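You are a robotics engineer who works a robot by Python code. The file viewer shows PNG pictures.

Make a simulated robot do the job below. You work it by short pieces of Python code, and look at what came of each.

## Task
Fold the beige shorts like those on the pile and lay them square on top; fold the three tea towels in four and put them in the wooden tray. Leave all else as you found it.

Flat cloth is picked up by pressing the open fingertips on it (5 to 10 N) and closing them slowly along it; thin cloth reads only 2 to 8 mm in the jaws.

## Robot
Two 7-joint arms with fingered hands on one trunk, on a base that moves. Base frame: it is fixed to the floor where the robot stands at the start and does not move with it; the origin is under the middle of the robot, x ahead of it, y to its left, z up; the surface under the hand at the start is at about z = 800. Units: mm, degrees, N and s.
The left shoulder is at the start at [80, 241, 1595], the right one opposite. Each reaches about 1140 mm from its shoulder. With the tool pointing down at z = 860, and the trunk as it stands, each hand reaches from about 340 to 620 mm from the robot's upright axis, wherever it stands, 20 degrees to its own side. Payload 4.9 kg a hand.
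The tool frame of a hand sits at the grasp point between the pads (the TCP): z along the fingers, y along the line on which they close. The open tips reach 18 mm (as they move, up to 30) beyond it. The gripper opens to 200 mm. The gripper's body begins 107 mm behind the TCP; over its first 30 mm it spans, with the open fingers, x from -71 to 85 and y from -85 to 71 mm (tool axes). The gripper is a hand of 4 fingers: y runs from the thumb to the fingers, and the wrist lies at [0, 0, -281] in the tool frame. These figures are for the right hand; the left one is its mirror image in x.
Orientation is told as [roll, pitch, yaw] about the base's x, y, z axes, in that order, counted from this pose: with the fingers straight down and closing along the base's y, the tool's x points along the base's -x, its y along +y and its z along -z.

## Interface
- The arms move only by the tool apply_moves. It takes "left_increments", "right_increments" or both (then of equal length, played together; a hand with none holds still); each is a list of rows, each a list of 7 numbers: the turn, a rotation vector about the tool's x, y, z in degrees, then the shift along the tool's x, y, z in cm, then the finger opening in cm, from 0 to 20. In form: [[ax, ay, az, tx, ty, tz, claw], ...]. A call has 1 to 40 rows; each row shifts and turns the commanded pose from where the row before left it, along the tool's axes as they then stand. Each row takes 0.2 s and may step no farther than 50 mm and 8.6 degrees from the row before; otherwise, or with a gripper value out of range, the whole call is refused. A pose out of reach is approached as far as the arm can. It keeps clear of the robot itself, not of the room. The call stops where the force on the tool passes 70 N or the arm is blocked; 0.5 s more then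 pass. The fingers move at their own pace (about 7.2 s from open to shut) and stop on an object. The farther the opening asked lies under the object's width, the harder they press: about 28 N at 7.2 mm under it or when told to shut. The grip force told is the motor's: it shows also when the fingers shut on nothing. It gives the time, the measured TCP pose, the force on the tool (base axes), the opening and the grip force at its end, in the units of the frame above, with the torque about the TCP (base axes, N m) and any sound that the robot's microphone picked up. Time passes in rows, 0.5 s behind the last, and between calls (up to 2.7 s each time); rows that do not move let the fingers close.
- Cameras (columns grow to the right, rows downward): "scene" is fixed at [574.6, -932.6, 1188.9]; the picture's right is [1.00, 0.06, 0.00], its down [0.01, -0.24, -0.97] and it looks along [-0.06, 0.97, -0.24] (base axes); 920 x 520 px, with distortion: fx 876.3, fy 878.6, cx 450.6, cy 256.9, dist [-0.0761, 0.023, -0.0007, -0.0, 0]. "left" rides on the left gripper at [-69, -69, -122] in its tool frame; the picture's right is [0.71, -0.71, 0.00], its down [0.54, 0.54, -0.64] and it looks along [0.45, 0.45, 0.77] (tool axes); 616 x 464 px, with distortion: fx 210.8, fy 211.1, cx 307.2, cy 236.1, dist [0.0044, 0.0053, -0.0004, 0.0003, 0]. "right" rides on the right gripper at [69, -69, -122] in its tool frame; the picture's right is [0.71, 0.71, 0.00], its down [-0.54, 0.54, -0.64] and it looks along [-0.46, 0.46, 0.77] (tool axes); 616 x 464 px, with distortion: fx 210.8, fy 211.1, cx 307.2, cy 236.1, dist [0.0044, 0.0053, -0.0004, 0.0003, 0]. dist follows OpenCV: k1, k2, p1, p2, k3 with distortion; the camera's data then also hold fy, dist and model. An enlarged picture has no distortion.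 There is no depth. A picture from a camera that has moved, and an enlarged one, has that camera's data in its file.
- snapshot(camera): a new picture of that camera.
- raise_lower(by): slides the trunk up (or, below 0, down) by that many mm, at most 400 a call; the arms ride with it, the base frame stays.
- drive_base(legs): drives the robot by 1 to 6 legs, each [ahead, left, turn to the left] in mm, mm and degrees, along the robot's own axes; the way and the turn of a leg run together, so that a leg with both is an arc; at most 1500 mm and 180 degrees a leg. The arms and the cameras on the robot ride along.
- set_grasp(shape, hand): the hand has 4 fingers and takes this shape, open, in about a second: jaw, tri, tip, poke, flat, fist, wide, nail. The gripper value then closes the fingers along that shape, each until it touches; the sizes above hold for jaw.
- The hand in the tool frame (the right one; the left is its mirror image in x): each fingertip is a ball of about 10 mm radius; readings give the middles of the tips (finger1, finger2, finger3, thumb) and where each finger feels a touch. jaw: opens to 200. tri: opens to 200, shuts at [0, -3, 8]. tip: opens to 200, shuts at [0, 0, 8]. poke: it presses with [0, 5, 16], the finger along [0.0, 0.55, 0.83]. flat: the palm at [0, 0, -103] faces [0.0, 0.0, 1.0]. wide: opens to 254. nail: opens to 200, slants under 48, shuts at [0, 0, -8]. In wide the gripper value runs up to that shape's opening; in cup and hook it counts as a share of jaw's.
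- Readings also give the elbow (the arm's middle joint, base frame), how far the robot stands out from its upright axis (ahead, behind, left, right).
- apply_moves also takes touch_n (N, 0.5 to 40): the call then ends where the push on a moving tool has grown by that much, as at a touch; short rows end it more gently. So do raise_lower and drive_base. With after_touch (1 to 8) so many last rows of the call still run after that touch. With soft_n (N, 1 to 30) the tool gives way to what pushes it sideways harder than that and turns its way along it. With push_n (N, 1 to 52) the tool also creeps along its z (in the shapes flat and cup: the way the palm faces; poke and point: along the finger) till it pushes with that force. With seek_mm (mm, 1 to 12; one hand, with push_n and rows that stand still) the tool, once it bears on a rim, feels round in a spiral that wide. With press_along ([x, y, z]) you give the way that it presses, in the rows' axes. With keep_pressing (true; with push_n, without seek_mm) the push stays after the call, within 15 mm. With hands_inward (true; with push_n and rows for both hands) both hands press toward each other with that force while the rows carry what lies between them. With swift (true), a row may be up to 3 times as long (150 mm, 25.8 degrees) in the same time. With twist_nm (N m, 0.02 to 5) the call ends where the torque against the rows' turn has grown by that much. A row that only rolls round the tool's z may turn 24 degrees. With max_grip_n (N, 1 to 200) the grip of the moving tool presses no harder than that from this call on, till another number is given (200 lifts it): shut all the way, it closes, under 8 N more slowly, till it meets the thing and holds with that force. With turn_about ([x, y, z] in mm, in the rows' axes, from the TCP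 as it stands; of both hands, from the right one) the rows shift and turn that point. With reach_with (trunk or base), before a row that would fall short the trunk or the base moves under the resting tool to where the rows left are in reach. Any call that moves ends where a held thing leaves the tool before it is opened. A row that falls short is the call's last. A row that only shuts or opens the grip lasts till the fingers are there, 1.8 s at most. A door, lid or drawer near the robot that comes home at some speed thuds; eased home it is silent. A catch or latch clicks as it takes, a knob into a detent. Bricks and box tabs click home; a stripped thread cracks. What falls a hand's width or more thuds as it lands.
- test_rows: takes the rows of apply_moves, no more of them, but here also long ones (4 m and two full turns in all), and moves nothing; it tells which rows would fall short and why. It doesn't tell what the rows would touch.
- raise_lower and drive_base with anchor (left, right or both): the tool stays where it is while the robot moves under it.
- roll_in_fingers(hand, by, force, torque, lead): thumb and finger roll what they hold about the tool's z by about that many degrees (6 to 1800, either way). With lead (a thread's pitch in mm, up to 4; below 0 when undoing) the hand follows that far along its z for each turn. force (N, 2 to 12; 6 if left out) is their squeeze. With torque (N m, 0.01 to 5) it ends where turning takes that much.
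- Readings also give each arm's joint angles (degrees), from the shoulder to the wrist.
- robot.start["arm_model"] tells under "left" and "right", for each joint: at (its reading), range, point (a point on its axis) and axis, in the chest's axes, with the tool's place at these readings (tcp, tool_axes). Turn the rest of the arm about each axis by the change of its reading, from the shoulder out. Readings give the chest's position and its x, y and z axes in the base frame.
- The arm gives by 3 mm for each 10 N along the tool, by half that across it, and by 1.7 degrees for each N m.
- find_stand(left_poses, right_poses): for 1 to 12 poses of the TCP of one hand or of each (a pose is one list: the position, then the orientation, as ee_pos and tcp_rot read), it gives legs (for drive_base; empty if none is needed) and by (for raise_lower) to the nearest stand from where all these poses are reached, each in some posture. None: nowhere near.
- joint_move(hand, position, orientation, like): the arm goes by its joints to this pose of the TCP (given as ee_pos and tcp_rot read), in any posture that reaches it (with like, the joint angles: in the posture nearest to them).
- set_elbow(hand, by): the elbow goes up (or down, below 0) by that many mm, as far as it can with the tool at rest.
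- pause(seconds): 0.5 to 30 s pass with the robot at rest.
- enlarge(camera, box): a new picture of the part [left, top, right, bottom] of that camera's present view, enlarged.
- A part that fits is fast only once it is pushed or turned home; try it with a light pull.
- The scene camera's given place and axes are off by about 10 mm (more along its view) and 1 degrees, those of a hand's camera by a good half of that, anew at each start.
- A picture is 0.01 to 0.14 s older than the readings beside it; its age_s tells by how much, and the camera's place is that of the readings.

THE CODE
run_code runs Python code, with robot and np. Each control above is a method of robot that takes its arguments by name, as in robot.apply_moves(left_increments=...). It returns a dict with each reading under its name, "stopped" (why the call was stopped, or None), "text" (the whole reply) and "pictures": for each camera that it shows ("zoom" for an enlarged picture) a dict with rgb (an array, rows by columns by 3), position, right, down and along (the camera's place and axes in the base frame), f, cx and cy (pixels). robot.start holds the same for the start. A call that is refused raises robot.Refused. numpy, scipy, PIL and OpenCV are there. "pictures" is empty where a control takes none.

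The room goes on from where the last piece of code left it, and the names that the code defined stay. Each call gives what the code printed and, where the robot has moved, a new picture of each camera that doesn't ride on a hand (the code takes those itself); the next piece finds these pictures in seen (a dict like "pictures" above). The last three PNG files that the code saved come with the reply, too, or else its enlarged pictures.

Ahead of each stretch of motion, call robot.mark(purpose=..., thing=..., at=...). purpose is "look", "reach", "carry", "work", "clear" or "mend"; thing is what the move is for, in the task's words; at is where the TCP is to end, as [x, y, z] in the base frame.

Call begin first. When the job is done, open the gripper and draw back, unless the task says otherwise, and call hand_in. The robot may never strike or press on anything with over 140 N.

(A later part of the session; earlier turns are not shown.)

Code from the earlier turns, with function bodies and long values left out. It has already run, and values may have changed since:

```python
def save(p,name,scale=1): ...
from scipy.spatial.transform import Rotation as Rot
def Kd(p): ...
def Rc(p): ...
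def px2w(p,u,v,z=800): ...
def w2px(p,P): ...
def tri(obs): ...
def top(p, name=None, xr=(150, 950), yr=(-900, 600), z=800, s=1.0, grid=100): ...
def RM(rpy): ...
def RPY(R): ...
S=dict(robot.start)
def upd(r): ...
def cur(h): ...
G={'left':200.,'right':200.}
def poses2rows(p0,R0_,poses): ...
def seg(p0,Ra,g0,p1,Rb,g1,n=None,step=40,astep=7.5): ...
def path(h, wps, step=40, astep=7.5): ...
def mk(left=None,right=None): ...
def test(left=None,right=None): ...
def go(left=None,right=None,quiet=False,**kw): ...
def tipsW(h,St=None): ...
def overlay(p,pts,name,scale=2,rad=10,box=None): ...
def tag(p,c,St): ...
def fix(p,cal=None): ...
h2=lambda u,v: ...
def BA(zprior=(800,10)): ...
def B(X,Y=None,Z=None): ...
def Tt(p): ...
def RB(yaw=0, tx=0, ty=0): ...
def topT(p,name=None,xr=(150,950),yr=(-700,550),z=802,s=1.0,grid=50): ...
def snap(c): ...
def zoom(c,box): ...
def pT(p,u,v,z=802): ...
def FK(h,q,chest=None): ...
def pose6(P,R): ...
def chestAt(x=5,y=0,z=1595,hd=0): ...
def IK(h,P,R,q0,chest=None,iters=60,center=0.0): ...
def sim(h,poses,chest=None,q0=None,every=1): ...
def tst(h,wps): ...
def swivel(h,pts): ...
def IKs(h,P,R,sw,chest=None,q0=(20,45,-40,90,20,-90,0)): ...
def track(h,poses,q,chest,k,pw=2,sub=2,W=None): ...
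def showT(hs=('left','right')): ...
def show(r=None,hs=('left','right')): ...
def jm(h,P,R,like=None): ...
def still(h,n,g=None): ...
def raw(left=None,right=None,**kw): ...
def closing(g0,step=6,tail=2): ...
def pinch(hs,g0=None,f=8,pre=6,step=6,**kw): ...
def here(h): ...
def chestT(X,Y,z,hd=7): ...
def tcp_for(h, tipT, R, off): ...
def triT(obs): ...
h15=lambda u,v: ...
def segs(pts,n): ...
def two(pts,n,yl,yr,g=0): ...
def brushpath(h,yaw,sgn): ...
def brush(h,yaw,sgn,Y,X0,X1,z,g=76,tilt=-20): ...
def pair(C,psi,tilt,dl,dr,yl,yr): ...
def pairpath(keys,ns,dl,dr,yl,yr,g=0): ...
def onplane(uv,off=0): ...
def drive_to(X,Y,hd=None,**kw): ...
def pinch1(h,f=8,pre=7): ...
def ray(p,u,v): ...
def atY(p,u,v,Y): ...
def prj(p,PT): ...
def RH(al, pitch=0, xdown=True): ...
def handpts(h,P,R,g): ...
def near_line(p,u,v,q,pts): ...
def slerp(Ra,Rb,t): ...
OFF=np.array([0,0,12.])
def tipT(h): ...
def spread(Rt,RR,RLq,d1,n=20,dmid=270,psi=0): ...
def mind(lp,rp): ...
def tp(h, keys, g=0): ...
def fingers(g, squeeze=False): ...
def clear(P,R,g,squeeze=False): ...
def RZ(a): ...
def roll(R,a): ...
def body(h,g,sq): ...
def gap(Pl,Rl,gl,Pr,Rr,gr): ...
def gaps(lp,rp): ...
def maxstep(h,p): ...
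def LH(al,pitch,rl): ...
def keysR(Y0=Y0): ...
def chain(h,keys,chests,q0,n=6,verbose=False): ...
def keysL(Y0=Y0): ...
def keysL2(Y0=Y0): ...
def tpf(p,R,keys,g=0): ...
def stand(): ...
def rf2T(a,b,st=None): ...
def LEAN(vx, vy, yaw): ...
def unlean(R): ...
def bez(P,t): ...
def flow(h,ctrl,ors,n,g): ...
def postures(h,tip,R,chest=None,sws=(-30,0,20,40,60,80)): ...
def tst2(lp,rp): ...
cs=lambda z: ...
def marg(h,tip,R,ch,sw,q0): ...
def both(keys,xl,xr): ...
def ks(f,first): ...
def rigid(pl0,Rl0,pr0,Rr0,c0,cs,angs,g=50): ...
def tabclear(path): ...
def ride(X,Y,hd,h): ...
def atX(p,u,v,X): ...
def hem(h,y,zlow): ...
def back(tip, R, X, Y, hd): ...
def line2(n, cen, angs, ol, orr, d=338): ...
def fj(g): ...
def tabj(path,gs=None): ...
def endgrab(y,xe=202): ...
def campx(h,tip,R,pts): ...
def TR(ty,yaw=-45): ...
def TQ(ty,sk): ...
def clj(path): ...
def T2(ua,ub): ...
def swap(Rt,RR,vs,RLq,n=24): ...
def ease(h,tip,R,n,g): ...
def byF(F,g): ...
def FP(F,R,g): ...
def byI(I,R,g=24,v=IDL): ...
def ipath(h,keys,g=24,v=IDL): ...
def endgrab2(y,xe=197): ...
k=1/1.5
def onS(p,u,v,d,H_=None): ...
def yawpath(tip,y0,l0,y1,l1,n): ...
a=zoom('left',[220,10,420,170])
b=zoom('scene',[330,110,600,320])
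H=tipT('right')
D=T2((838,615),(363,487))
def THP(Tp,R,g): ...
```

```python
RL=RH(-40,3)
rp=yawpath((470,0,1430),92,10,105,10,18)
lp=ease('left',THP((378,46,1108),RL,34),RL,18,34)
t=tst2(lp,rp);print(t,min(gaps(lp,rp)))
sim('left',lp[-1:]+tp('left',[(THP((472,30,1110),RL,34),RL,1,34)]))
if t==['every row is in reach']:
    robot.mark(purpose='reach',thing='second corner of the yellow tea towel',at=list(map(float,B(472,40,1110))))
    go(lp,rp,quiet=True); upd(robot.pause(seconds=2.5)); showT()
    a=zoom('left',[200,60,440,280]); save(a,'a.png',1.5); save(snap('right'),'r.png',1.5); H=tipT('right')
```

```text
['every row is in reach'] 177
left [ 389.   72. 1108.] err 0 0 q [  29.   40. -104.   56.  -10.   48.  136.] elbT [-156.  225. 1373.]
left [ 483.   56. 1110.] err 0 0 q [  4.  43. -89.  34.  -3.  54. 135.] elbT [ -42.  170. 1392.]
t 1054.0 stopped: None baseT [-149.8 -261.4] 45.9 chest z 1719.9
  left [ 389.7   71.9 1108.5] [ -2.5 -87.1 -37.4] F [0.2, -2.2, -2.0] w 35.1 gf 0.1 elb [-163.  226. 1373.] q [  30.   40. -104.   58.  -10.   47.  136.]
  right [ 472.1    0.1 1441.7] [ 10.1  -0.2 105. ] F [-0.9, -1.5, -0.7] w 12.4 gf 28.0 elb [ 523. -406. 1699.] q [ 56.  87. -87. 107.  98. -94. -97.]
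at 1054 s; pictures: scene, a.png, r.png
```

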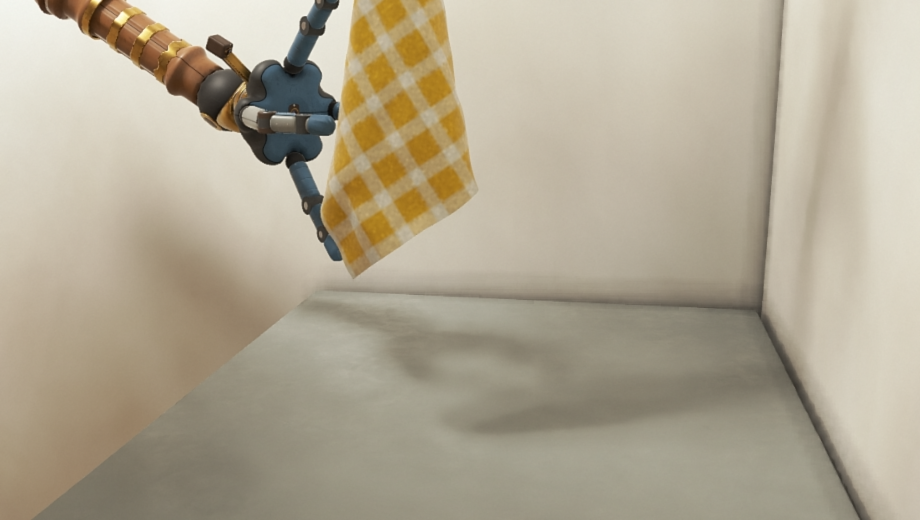

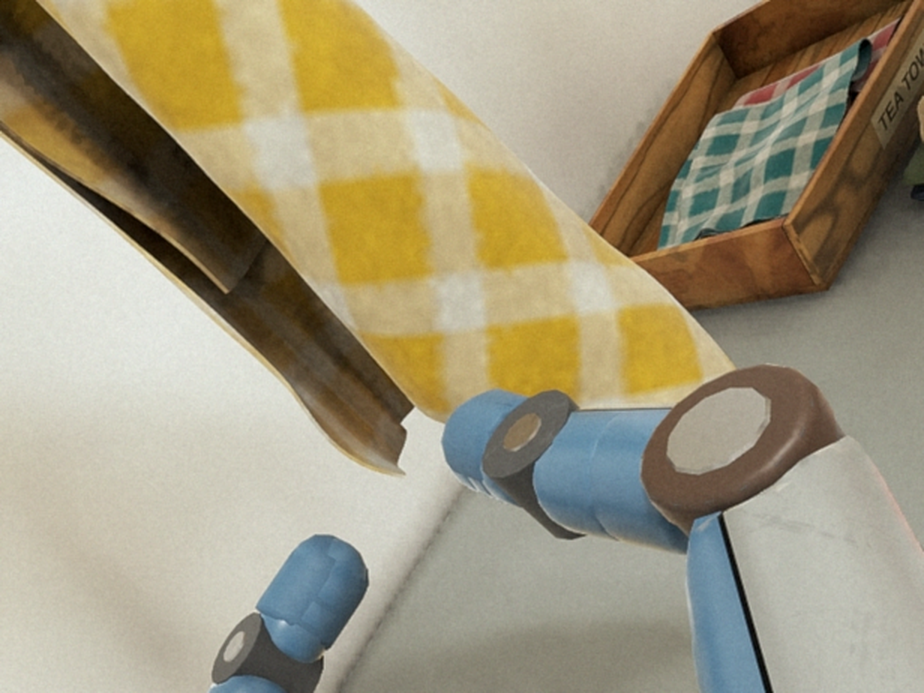

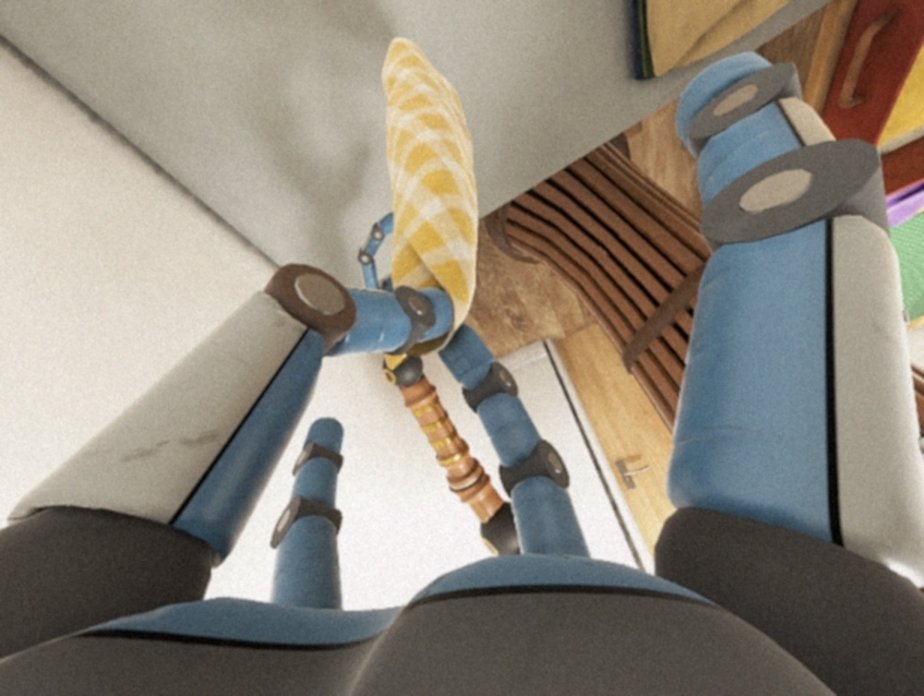

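```python
print(Tt(a['position']),H)
for z in (1080,1084,1088,1092): print(z,pT(a,404*k,474*k,z).round())
for X in (420,435,450,465):
    print(X,[atX(a,u*k,v*k,X).round() for u,v in[(345,450),(290,385),(160,262),(415,405),(360,335),(227,292)]])
b=zoom('scene',[270,80,520,290]); save(b,'b.png')
print([S[x] for x in S if 'left' in x and ('finger' in x or 'thumb' in x or 'tips' in x)][:3])
```

```text
[ 254.5   95.1 1183.3] [ 470.1   -0.4 1429.9]
1080 [ 467.   42. 1080.]
1084 [ 458.   45. 1084.]
1088 [ 450.   47. 1088.]
1092 [ 441.   49. 1092.]
420 [array([ 420.,   59., 1120.]), array([ 420.,   54., 1141.]), array([ 420.,   51., 1179.]), array([ 420.,   37., 1110.]), array([ 420.,   32., 1134.]), array([ 420.,   46., 1164.])]
435 [array([ 435.,   56., 1114.]), array([ 435.,   51., 1138.]), array([ 435.,   47., 1179.]), array([ 435.,   32., 1104.]), array([ 435.,   27., 1130.]), array([ 435.,   42., 1163.])]
450 [array([ 450.,   52., 1109.]), array([ 450.,   47., 1134.]), array([ 450.,   43., 1179.]), array([ 450.,   26., 1098.]), array([ 450.,   21., 1126.]), array([ 450.,   38., 1162.])]
465 [array([ 465.,   49., 1104.]), array([ 465.,   44., 1131.]), array([ 465.,   39., 1179.]), array([ 465.,   21., 1091.]), array([ 465.,   16., 1121.]), array([ 465.,   33., 1161.])]
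[[[-145.9, 0.1, -12.5], [0.5, 26.9, 8.2], [146.2, 0.5, -12.9], [0.1, -26.7, 8.1]]]
at 1054 s; pictures: b.png
```

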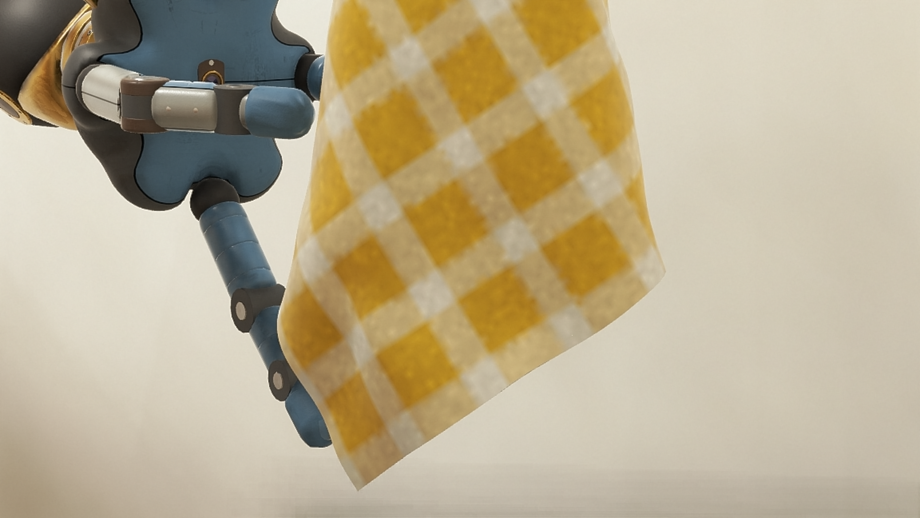

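```python
lp=tp('left',[(THP((438,43,1109),RL,34),RL,4,34),(THP((467,33,1110),RL,34),RL,3,34)])
t=tst2(lp,None);print(t)
if t==['every row is in reach']:
    robot.mark(purpose='reach',thing='second corner of the yellow tea towel',at=list(map(float,B(474,41,1110))))
    go(lp,None,quiet=True); showT()
    a=zoom('left',[200,100,440,300]); save(a,'a.png',1.5)
```

```text
['every row is in reach']
t 1056.6 stopped: None baseT [-149.8 -261.4] 45.9 chest z 1719.9
  left [ 478.8   58.9 1111.1] [ -2.7 -87.1 -37.2] F [1.7, -2.9, -1.6] w 35.1 gf 0.0 elb [ -60.  182. 1390.] q [  8.  43. -92.  38.  -4.  52. 135.]
  right [ 472.4   -0.1 1441.6] [ 10.1  -0.2 105. ] F [-0.9, -1.7, -0.3] w 12.4 gf 28.4 elb [ 523. -406. 1699.] q [ 56.  87. -87. 107.  98. -94. -97.]
at 1057 s; pictures: scene, a.png
```

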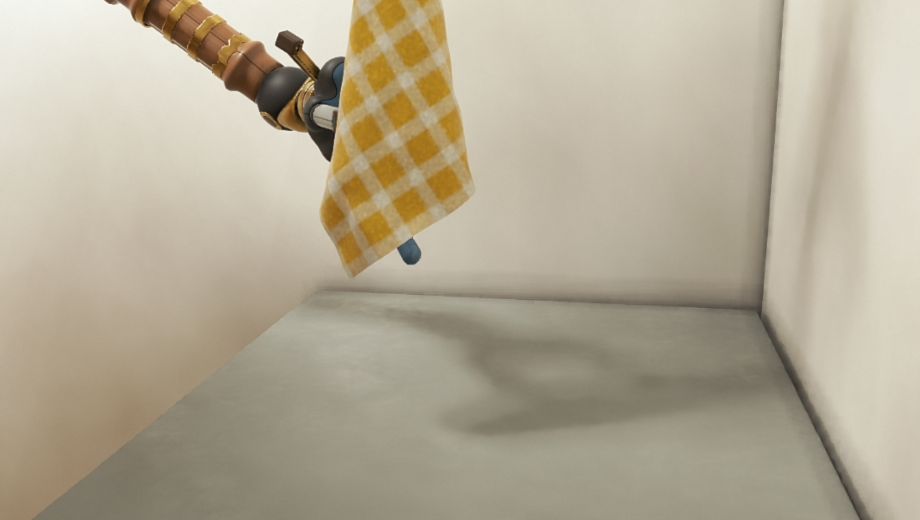

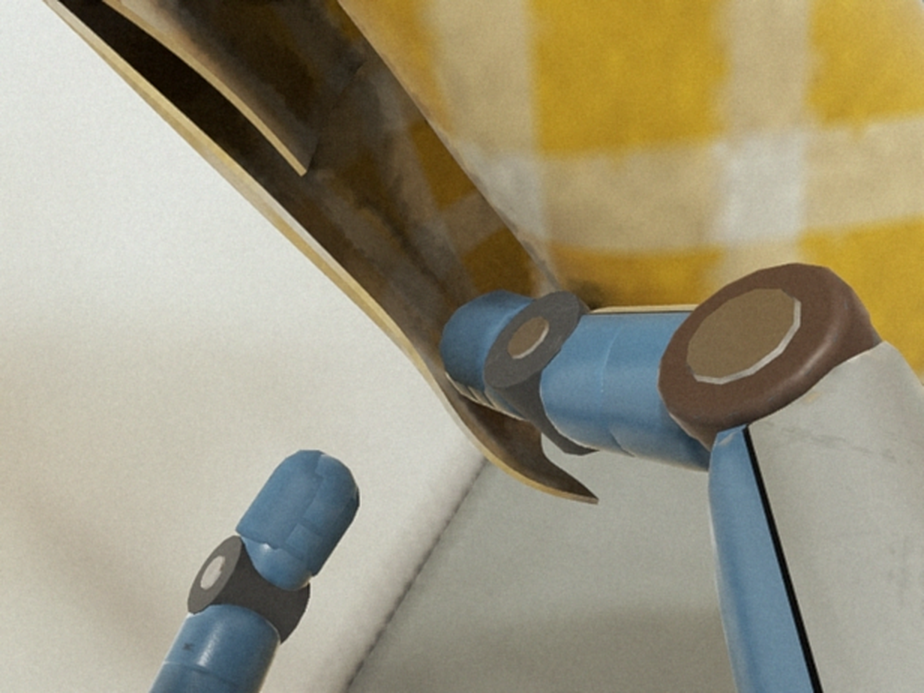

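```python
N_=pT(a,597*k,500*k,1088);print(N_.round(),[atX(a,u*k,v*k,N_[0]).round() for u,v in[(490,455),(420,365)]])
th=np.array((467,33,1110.))
if np.linalg.norm(N_[:2]-th[:2])>17:
    lp=[(B(THP(th,RL,gg))-RL@OFF,RL,g) for g,gg in[(28,30),(22,24),(16,18),(10,12),(4,8),(0,6),(0,6),(0,6)]]
    robot.mark(purpose='reach',thing='second corner of the yellow tea towel',at=list(map(float,B(476,41,1110))))
    go(lp,None,quiet=True); showT()
    a=zoom('left',[200,100,440,300]); save(a,'a.png',1.5)
```

```text
[ 443.   50. 1088.] [array([ 443.,   56., 1114.]), array([ 443.,   52., 1133.])]
t 1058.7 stopped: None baseT [-149.8 -261.4] 45.9 chest z 1719.9
  left [ 468.4   47.9 1109.8] [  2.5 -86.7 -42.4] F [2.5, -3.5, -0.8] w 0.0 gf 28.6 elb [ -78.  189. 1384.] q [ 12.  42. -94.  44.  -5.  49. 134.]
  right [ 472.2    0.  1441.7] [ 10.1  -0.2 105. ] F [-0.9, -1.8, -0.3] w 12.4 gf 28.1 elb [ 523. -406. 1699.] q [ 56.  87. -87. 107.  98. -94. -97.]
at 1059 s; pictures: scene, a.png
```

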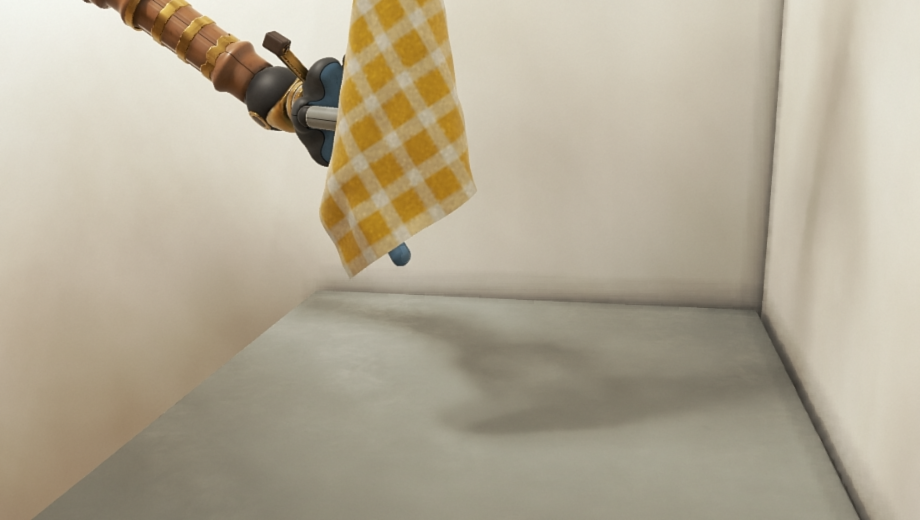

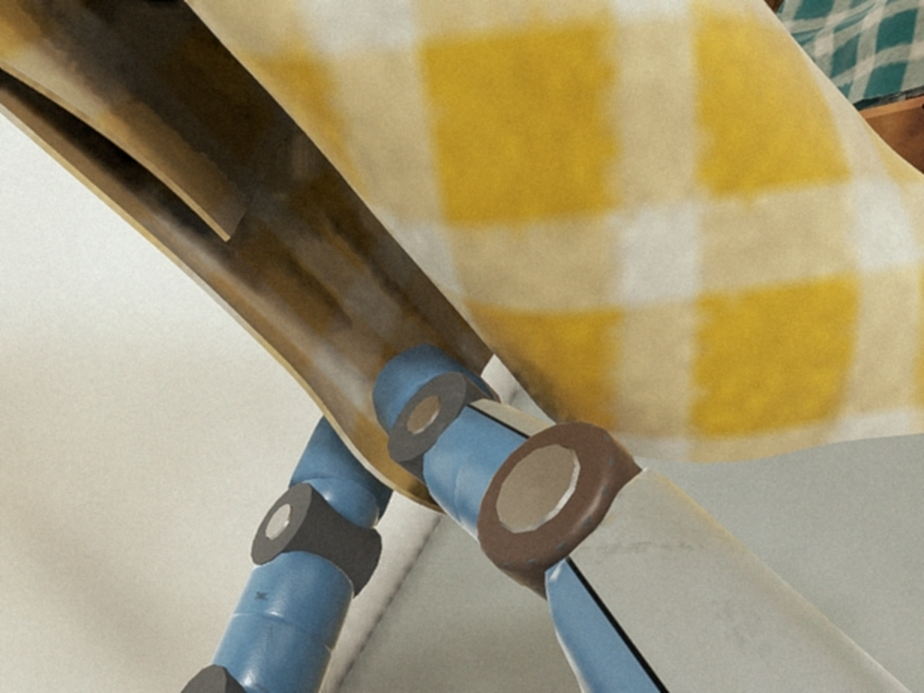

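```python
upd(robot.pause(seconds=0.5)); showT()
print({x:S[x] for x in S if ('tip' in x or 'touch' in x)})
print(tipT('left'),tipT('right'),np.linalg.norm(tipT('left')-tipT('right')))
lp,rp=spread((518,20,1125),RB(0,0,15),RB(0,8,12),322,n=24,dmid=295,psi=90)
print(tst2(lp,rp),maxstep('left',lp),maxstep('right',rp),gaps(lp,rp))
sim('left',lp,every=6);sim('right',rp,every=6)
a=zoom('left',[200,100,440,300]); save(a,'a.png',1.5)
```

```text
t 1061.5 stopped: None baseT [-149.8 -261.4] 45.9 chest z 1719.9
  left [ 468.4   47.9 1109.9] [  2.6 -86.7 -42.4] F [2.7, -3.4, -0.9] w 0.0 gf 28.0 elb [ -77.  189. 1384.] q [ 12.  42. -94.  44.  -5.  49. 134.]
  right [ 472.2    0.  1441.7] [ 10.1  -0.2 105. ] F [-0.9, -1.8, -0.2] w 12.4 gf 28.0 elb [ 523. -406. 1699.] q [ 56.  87. -87. 107.  98. -94. -97.]
{'left_fingertips': [[-116.0, 0.0, 5.8], [-0.8, 6.7, 11.7], [114.3, 0.4, 5.4], [0.5, -7.0, 10.4]], 'right_fingertips': [[116.2, 0.3, 7.4], [-4.5, 6.1, 3.6], [-115.4, -0.5, 7.4], [0.2, -11.0, 5.0]], 'right_touch': [None, None, None, [-2.2, -10.1, 20.5]], 'left_touch': [None, None, [24.1, 10.6, 19.3], None]}
[ 477.7   40.3 1109.2] [ 470.2   -0.5 1429.9] 323.339590689836
['every row is in reach'] (21, np.float64(3.8)) (13, np.float64(4.4)) [169, 165, 161, 157, 153, 150, 147, 145, 144, 142, 142, 142, 132, 120, 108, 96, 84, 73, 62, 52, 45, 40, 40, 44]
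left [ 449.   48. 1103.] err 0 0 q [ 18.  41. -98.  52.  -8.  42. 137.] elbT [-104.  208. 1380.]
left [ 346.   45. 1077.] err 0 0 q [  39.   51. -124.   87.  -10.    2.  149.] elbT [-203.  292. 1421.]
left [ 268.   38. 1078.] err 0 0 q [  34.   64. -133.  108.    3.  -33.  155.] elbT [-170.  340. 1496.]
left [ 216.   28. 1101.] err 0 0 q [  23.   70. -130.  117.   25.  -61.  158.] elbT [ -93.  335. 1539.]
left [ 194.   18. 1137.] err 0 0 q [  13.   71. -122.  116.   46.  -80.  161.] elbT [ -23.  303. 1557.]
right [ 474.    1. 1429.] err 0 0 q [ 56.  86. -88. 106.  97. -93. -94.] elbT [ 526. -406. 1689.]
right [ 486.    5. 1353.] err 0 0 q [ 59.  80. -93. 105.  90. -85. -72.] elbT [ 517. -430. 1639.]
right [ 498.    9. 1276.] err 0 0 q [ 62.  73. -98. 104.  81. -77. -50.] elbT [ 501. -449. 1586.]
right [ 509.   13. 1200.] err 0 0 q [  64.   66. -102.  102.   69.  -71.  -26.] elbT [ 477. -459. 1530.]
right [ 518.   17. 1137.] err 0 0 q [  65.   59. -104.   99.   58.  -68.   -5.] elbT [ 449. -458. 1480.]
at 1062 s; pictures: scene, a.png
```

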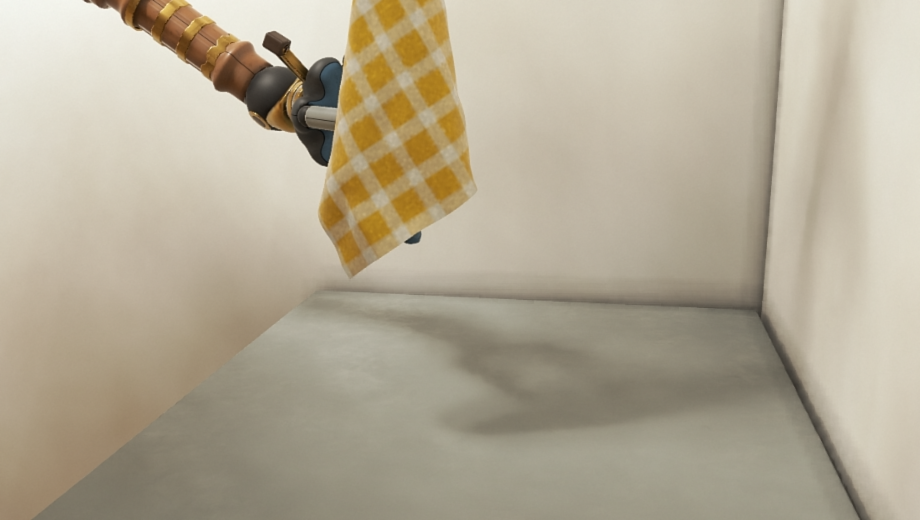

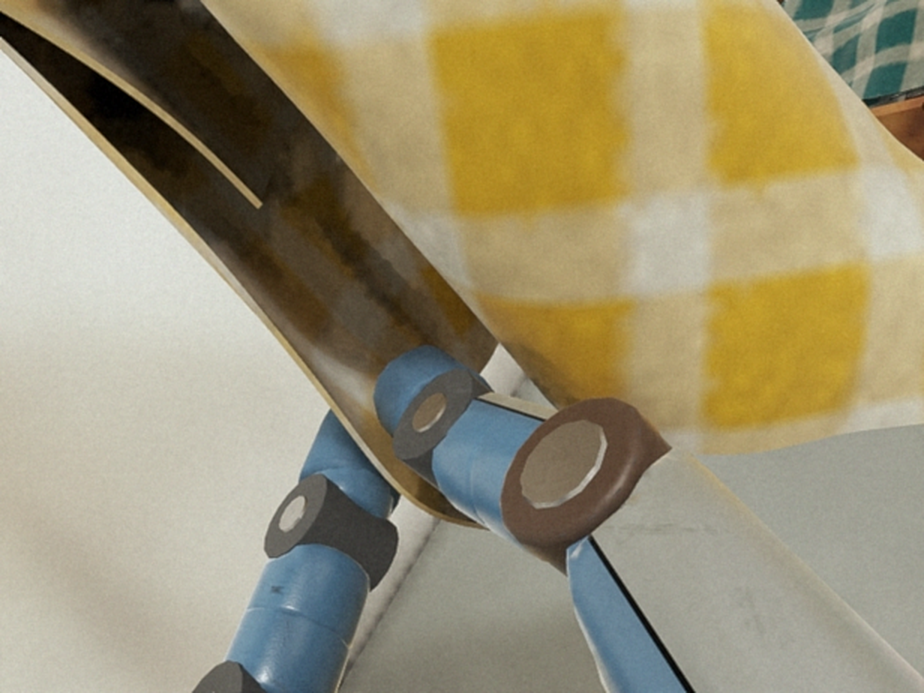

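```python
robot.mark(purpose='work',thing='yellow tea towel, spread by its long edge',at=list(map(float,B(196,20,1125))))
go(lp[:7],rp[:7],quiet=True); showT()
print(S['left_fingertips'])
save(snap('left'),'l.png',1.5)
```

```text
t 1064.1 stopped: None baseT [-149.8 -261.4] 45.9 chest z 1719.1
  left [ 347.    45.1 1077. ] [ -5.7 -63.3 -21.9] F [0.6, -1.1, -0.4] w 0.0 gf 28.4 elb [-208.  292. 1420.] q [  39.   51. -124.   88.   -9.    2.  147.]
  right [ 486.6    4.7 1352.9] [11.6 -1.5 74.9] F [-1.2, -1.0, 1.0] w 12.4 gf 27.7 elb [ 513. -435. 1637.] q [ 60.  80. -93. 106.  90. -85. -73.]
[[-116.0, 0.0, 5.8], [-0.8, 6.7, 11.7], [114.3, 0.4, 5.4], [-0.1, -7.4, 9.5]]
at 1064 s; pictures: scene, l.png
```

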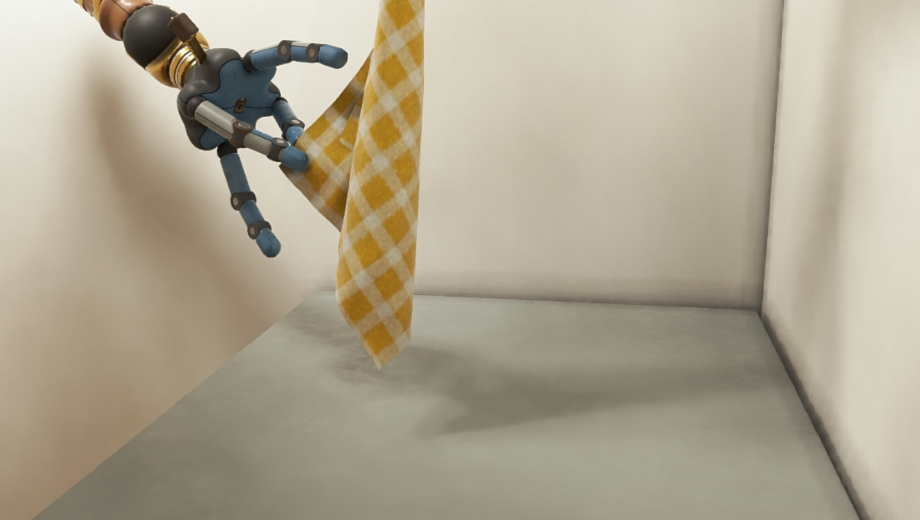

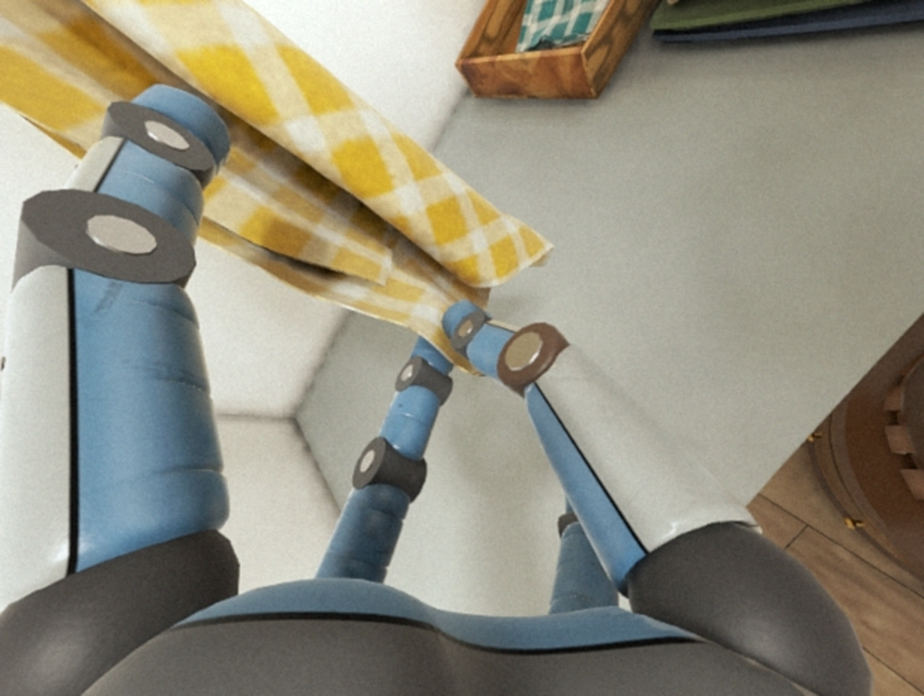

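```python
go(lp[7:],rp[7:],quiet=True); upd(robot.pause(seconds=1.0)); showT()
save(snap('left'),'l.png',1.5); save(snap('right'),'r.png',1.5)
```

```text
t 1070.3 stopped: None baseT [-149.8 -261.4] 45.9 chest z 1719.7
  left [ 194.2   17.9 1137.2] [12.1 -8.1 -1.1] F [1.1, -1.1, -1.5] w 0.0 gf 28.1 elb [ -99.  286. 1460.] q [  22.   57. -114.  117.   36.  -93.  147.]
  right [ 517.4   16.3 1136.4] [14.7 -0.2 -0.4] F [-1.7, -0.5, 1.1] w 12.4 gf 28.4 elb [ 444. -461. 1478.] q [  66.   58. -103.  100.   57.  -69.   -4.]
at 1071 s; pictures: scene, l.png, r.png
```

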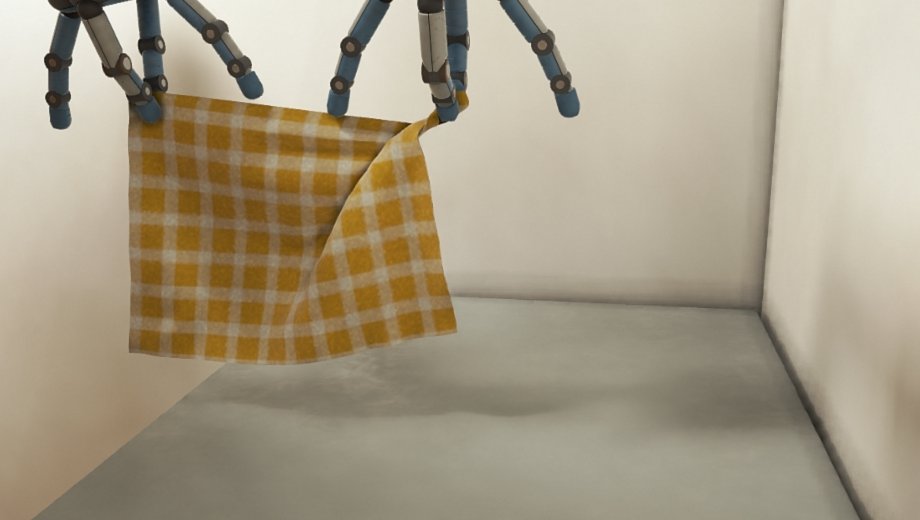

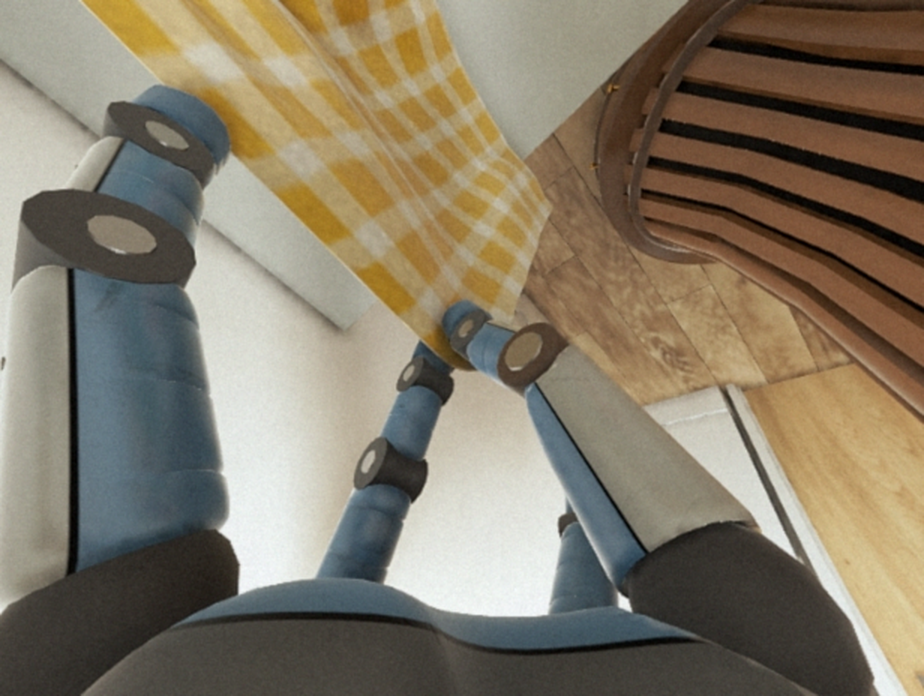

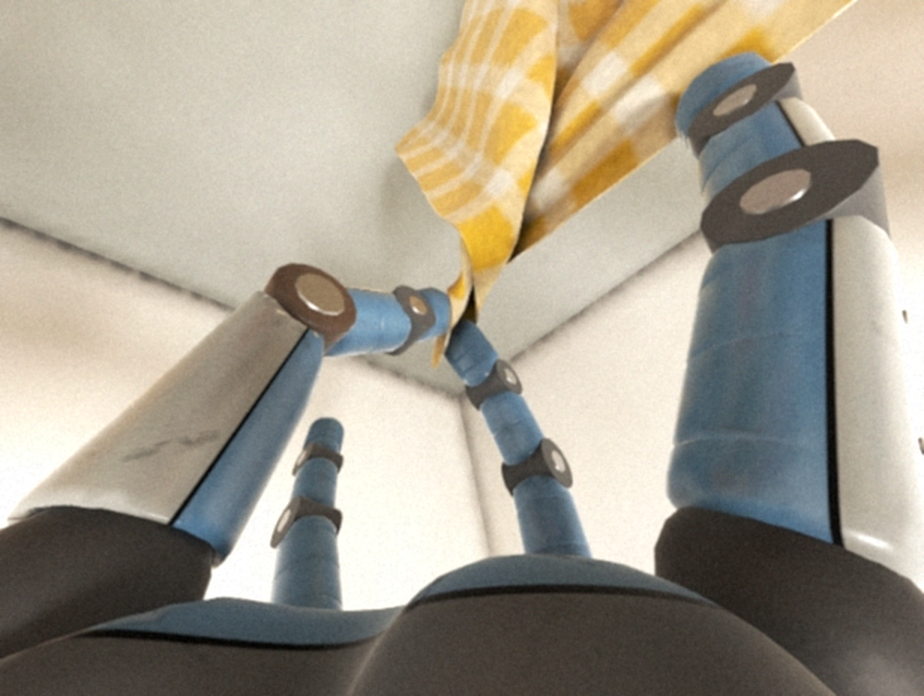

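```python
a=zoom('right',[230,60,430,270]); b=zoom('scene',[330,50,520,190]); c=zoom('scene',[100,60,260,170])
save(a,'a.png',1.5);save(b,'b.png');save(c,'c.png'); print(tipT('left'),tipT('right'),S['right_fingertips'])
print(prj(b,tipT('right')),prj(c,tipT('left')))
```

```text
[ 195.9   20.4 1125.6] [ 517.4   19.3 1124.8] [[116.2, 0.3, 7.4], [-1.6, 6.7, 4.3], [-115.4, -0.5, 7.4], [0.2, -11.0, 5.0]]
[553.5 228.1] [338.5 236.4]
at 1071 s; pictures: a.png, b.png, c.png
```

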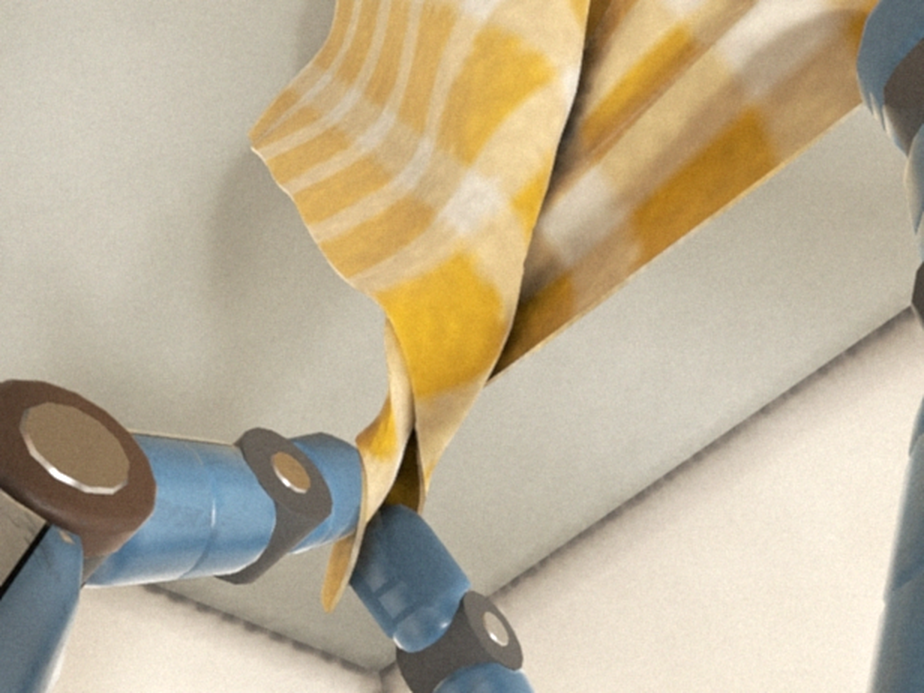

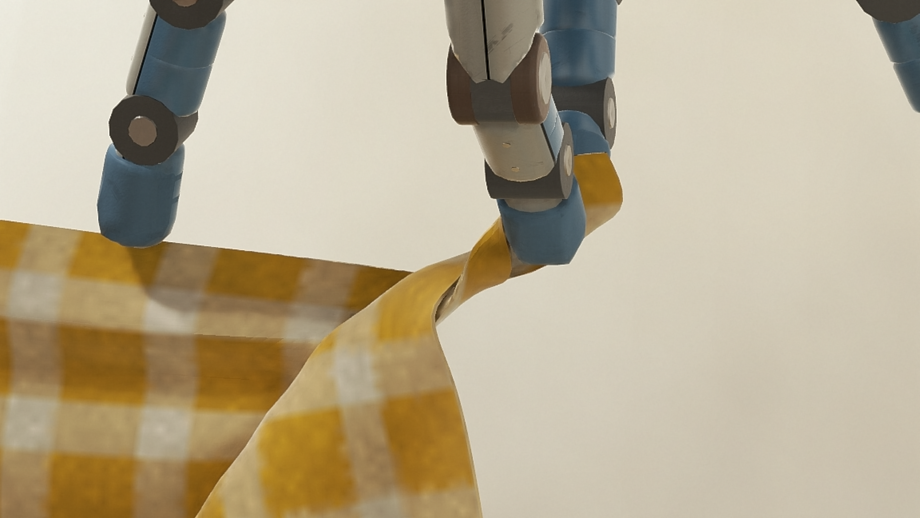

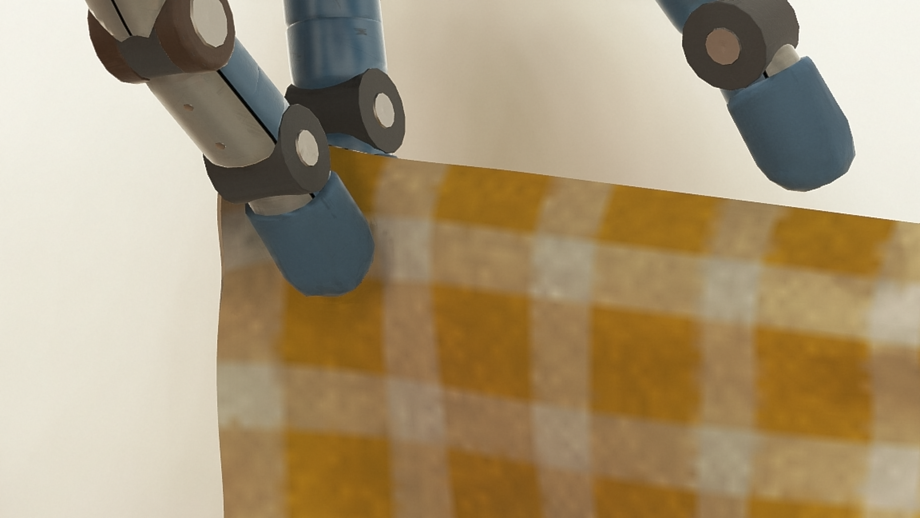

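```python
def unspread(Lt,RLq,Rt,RR,n=24,dmid=290,bul=-40):
    r0=tipT('right');l0=tipT('left');Rr0=cur('right')[1];Rl0=cur('left')[1]
    v0=l0-r0;d0=np.linalg.norm(v0);v0=v0/d0;v1=np.array(Lt,float)-Rt;d1=np.linalg.norm(v1);v1/=d1
    ax=np.cross(v0,v1);ang=np.arctan2(np.linalg.norm(ax),v0@v1);ax/=np.linalg.norm(ax)
    lp=[];rp=[]
    for i in range(1,n+1):
        t=i/n;t=0.5*t+0.5*(1-np.cos(np.pi*t))/2
        d=(1-t)**2*d0+2*t*(1-t)*(2*dmid-(d0+d1)/2)+t*t*d1
        r=r0+(np.array(Rt)-r0)*t+np.array([0,bul,0])*4*t*(1-t);l=r+Rot.from_rotvec(ax*ang*t).apply(v0)*d
        Qr=slerp(Rr0,RR,t);Ql=slerp(Rl0,RLq,t)
        rp.append((B(r)-Qr@OFF,Qr,0));lp.append((B(l)-Ql@OFF,Ql,0))
    return lp,rp
for Lt,RLq,Rt,RR in[((450,40,1400),RZ(-10)@RB(0,0,55),(472,-5,1085),RH(70,-5,False)),((450,40,1400),RZ(-5)@RB(0,10,45),(472,-5,1085),RH(70,-5,False))]:
    lp,rp=unspread(Lt,RLq,Rt,RR,n=24,dmid=300,bul=-25)
    print(tst2(lp,rp),maxstep('left',lp),maxstep('right',rp),gaps(lp,rp))
    sim('left',lp,every=6);sim('right',rp,every=6)
```

```text
['every row is in reach'] (21, np.float64(2.3)) (5, np.float64(6.7)) [45, 47, 50, 53, 57, 61, 66, 71, 78, 86, 95, 105, 114, 123, 131, 139, 147, 148, 149, 149, 149, 149, 149, 149]
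left [ 195.   16. 1147.] err 0 0 q [  21.   57. -113.  117.   37.  -94.  147.] elbT [ -90.  285. 1463.]
left [ 219.    7. 1235.] err 0 0 q [  10.   62. -104.  119.   41. -109.  150.] elbT [ -20.  263. 1498.]
left [ 289.    6. 1332.] err 0 0 q [  -5.   79. -103.  111.   56. -113.  154.] elbT [  88.  219. 1628.]
left [ 385.   19. 1391.] err 0 0 q [ -16.   89. -107.   94.   59. -113.  144.] elbT [ 139.  150. 1698.]
left [ 448.   30. 1407.] err 0 0 q [ -23.   90. -110.   80.   56. -111.  136.] elbT [ 157.  104. 1707.]
right [ 517.   13. 1135.] err 0 0 q [  67.   58. -103.   99.   59.  -68.   -5.] elbT [ 440. -468. 1471.]
right [ 508.  -12. 1125.] err 0 0 q [  84.   48. -103.   98.   71.  -58.  -11.] elbT [ 359. -539. 1412.]
right [ 493.  -30. 1108.] err 0 0 q [ 104.   37. -111.   91.   99.  -46.  -25.] elbT [ 245. -567. 1351.]
right [ 477.  -26. 1092.] err 12 3 q [ 104.   36. -125.   78.  160.  -37.  -58.] elbT [ 235. -561. 1344.]
right [ 468.  -16. 1084.] err 38 6 q [ 104.   19. -112.   60.  160.  -55.  -57.] elbT [ 180. -465. 1292.]
['every row is in reach'] (21, np.float64(1.8)) (5, np.float64(6.7)) [45, 47, 51, 54, 59, 63, 69, 76, 85, 94, 104, 115, 125, 135, 144, 147, 148, 149, 152, 154, 156, 158, 160, 161]
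left [ 195.   16. 1147.] err 0 0 q [  21.   57. -113.  117.   37.  -94.  147.] elbT [ -91.  286. 1463.]
left [ 219.    7. 1235.] err 0 0 q [  13.   61. -105.  121.   41. -107.  150.] elbT [ -33.  272. 1495.]
left [ 288.    7. 1333.] err 0 0 q [   0.   74.  -99.  115.   50. -113.  153.] elbT [  58.  243. 1591.]
left [ 385.   20. 1392.] err 0 0 q [  -9.   83.  -98.  100.   52. -112.  145.] elbT [ 111.  195. 1657.]
left [ 447.   32. 1408.] err 0 0 q [ -15.   85. -100.   88.   50. -110.  139.] elbT [ 133.  159. 1676.]
right [ 517.   13. 1135.] err 0 0 q [  67.   58. -103.   99.   59.  -68.   -5.] elbT [ 440. -468. 1471.]
right [ 508.  -12. 1125.] err 0 0 q [  84.   48. -103.   98.   71.  -58.  -11.] elbT [ 359. -539. 1412.]
right [ 493.  -30. 1108.] err 0 0 q [ 104.   37. -111.   91.   99.  -46.  -25.] elbT [ 245. -567. 1351.]
right [ 477.  -26. 1092.] err 12 3 q [ 104.   36. -125.   78.  160.  -37.  -58.] elbT [ 235. -561. 1344.]
right [ 468.  -16. 1084.] err 38 6 q [ 104.   19. -112.   60.  160.  -55.  -57.] elbT [ 180. -465. 1292.]
at 1071 s; pictures: scene
```

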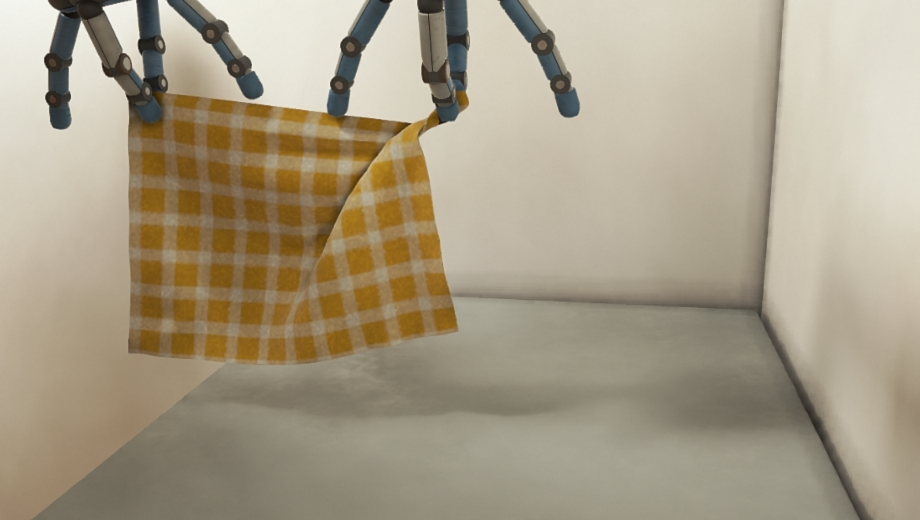

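```python
lp,rp=unspread((450,40,1400),RZ(-8)@RB(0,0,52),(474,-8,1085),RH(80,-3,False),n=24,dmid=300,bul=-25)
t=tst2(lp,rp);print(t)
if t==['every row is in reach']:
    robot.mark(purpose='mend',thing='twisted corner of the yellow tea towel',at=list(map(float,B(474,-8,1085))))
    go(lp,rp,quiet=True); showT()
    save(snap('right'),'r.png',1.5); save(snap('left'),'l.png',1.5)
```

```text
['every row is in reach']
t 1078.4 stopped: None baseT [-149.8 -261.4] 45.9 chest z 1719.0
  left [ 448.4   32.2 1406.5] [51.7  0.  -7.8] F [-0.6, 1.0, -0.6] w 0.0 gf 27.9 elb [ 157.   97. 1743.] q [ -24.   95. -115.   80.   66. -106.  139.]
  right [ 471.9  -20.1 1084.3] [-176.1   87.    83.9] F [-3.8, -3.4, 3.0] w 12.4 gf 27.7 elb [  57. -324. 1273.] q [ 84. -10. -39.  74.  92. -79. -24.]
at 1079 s; pictures: scene, r.png, l.png
```

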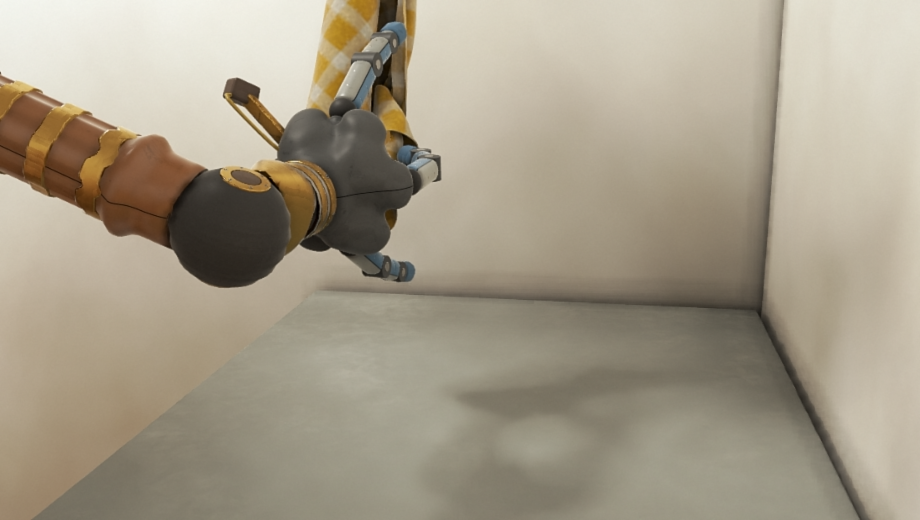

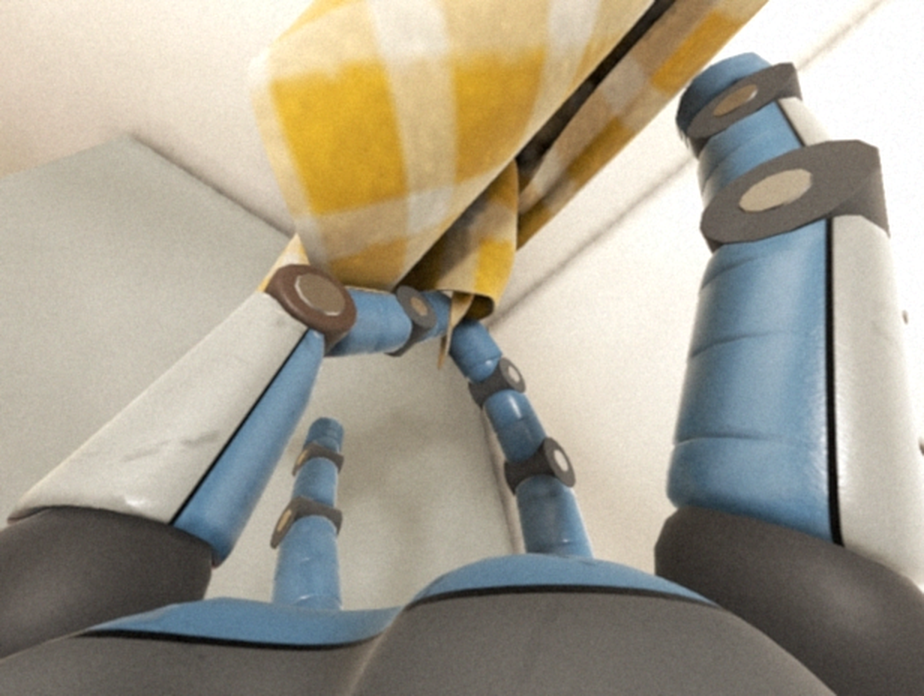

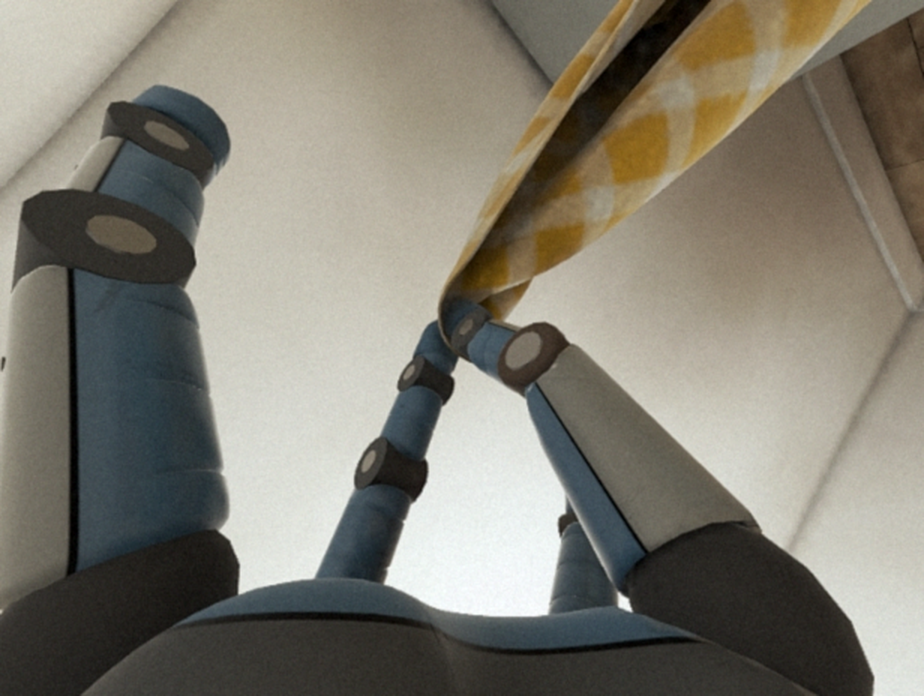

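```python
robot.mark(purpose='mend',thing='twisted corner of the yellow tea towel',at=list(map(float,B(425,-135,1075))))
raw(right=still('right',7,46)); G['right']=46
RR=RH(68,-3,False)
rp=tp('right',[((470,-65,1078),RH(78,-3,False),4,46),((425,-135,1075),RR,5,46)])
t=tst2(None,rp);print(t)
if t==['every row is in reach']:
    go(None,rp,quiet=True); upd(robot.pause(seconds=3)); showT()
    save(snap('right'),'r.png',1.5); save(snap('left'),'l.png',1.5)
```

```text
t 1081.1 stopped: None baseT [-149.8 -261.4] 45.9 chest z 1719.0
  right [ 472.1  -20.2 1084.3] [-176.7   87.    83.3] F [-3.7, -3.5, 2.4] w 47.5 gf 0.0 elb [  57. -324. 1273.] q [ 84. -10. -39.  74.  92. -79. -24.]
['every row is in reach']
t 1086.5 stopped: None baseT [-149.8 -261.4] 45.9 chest z 1719.1
  left [ 448.5   32.2 1406.6] [51.7  0.  -7.8] F [0.2, 1.3, -0.3] w 0.0 gf 28.1 elb [ 157.   97. 1743.] q [ -24.   95. -116.   80.   66. -106.  139.]
  right [ 420.7 -146.2 1074.2] [-180.    86.9   68.3] F [-6.8, 0.7, 1.1] w 47.5 gf 0.1 elb [ -12. -286. 1287.] q [ 85. -21. -16.  83.  87. -91. -28.]
at 1087 s; pictures: scene, r.png, l.png
```

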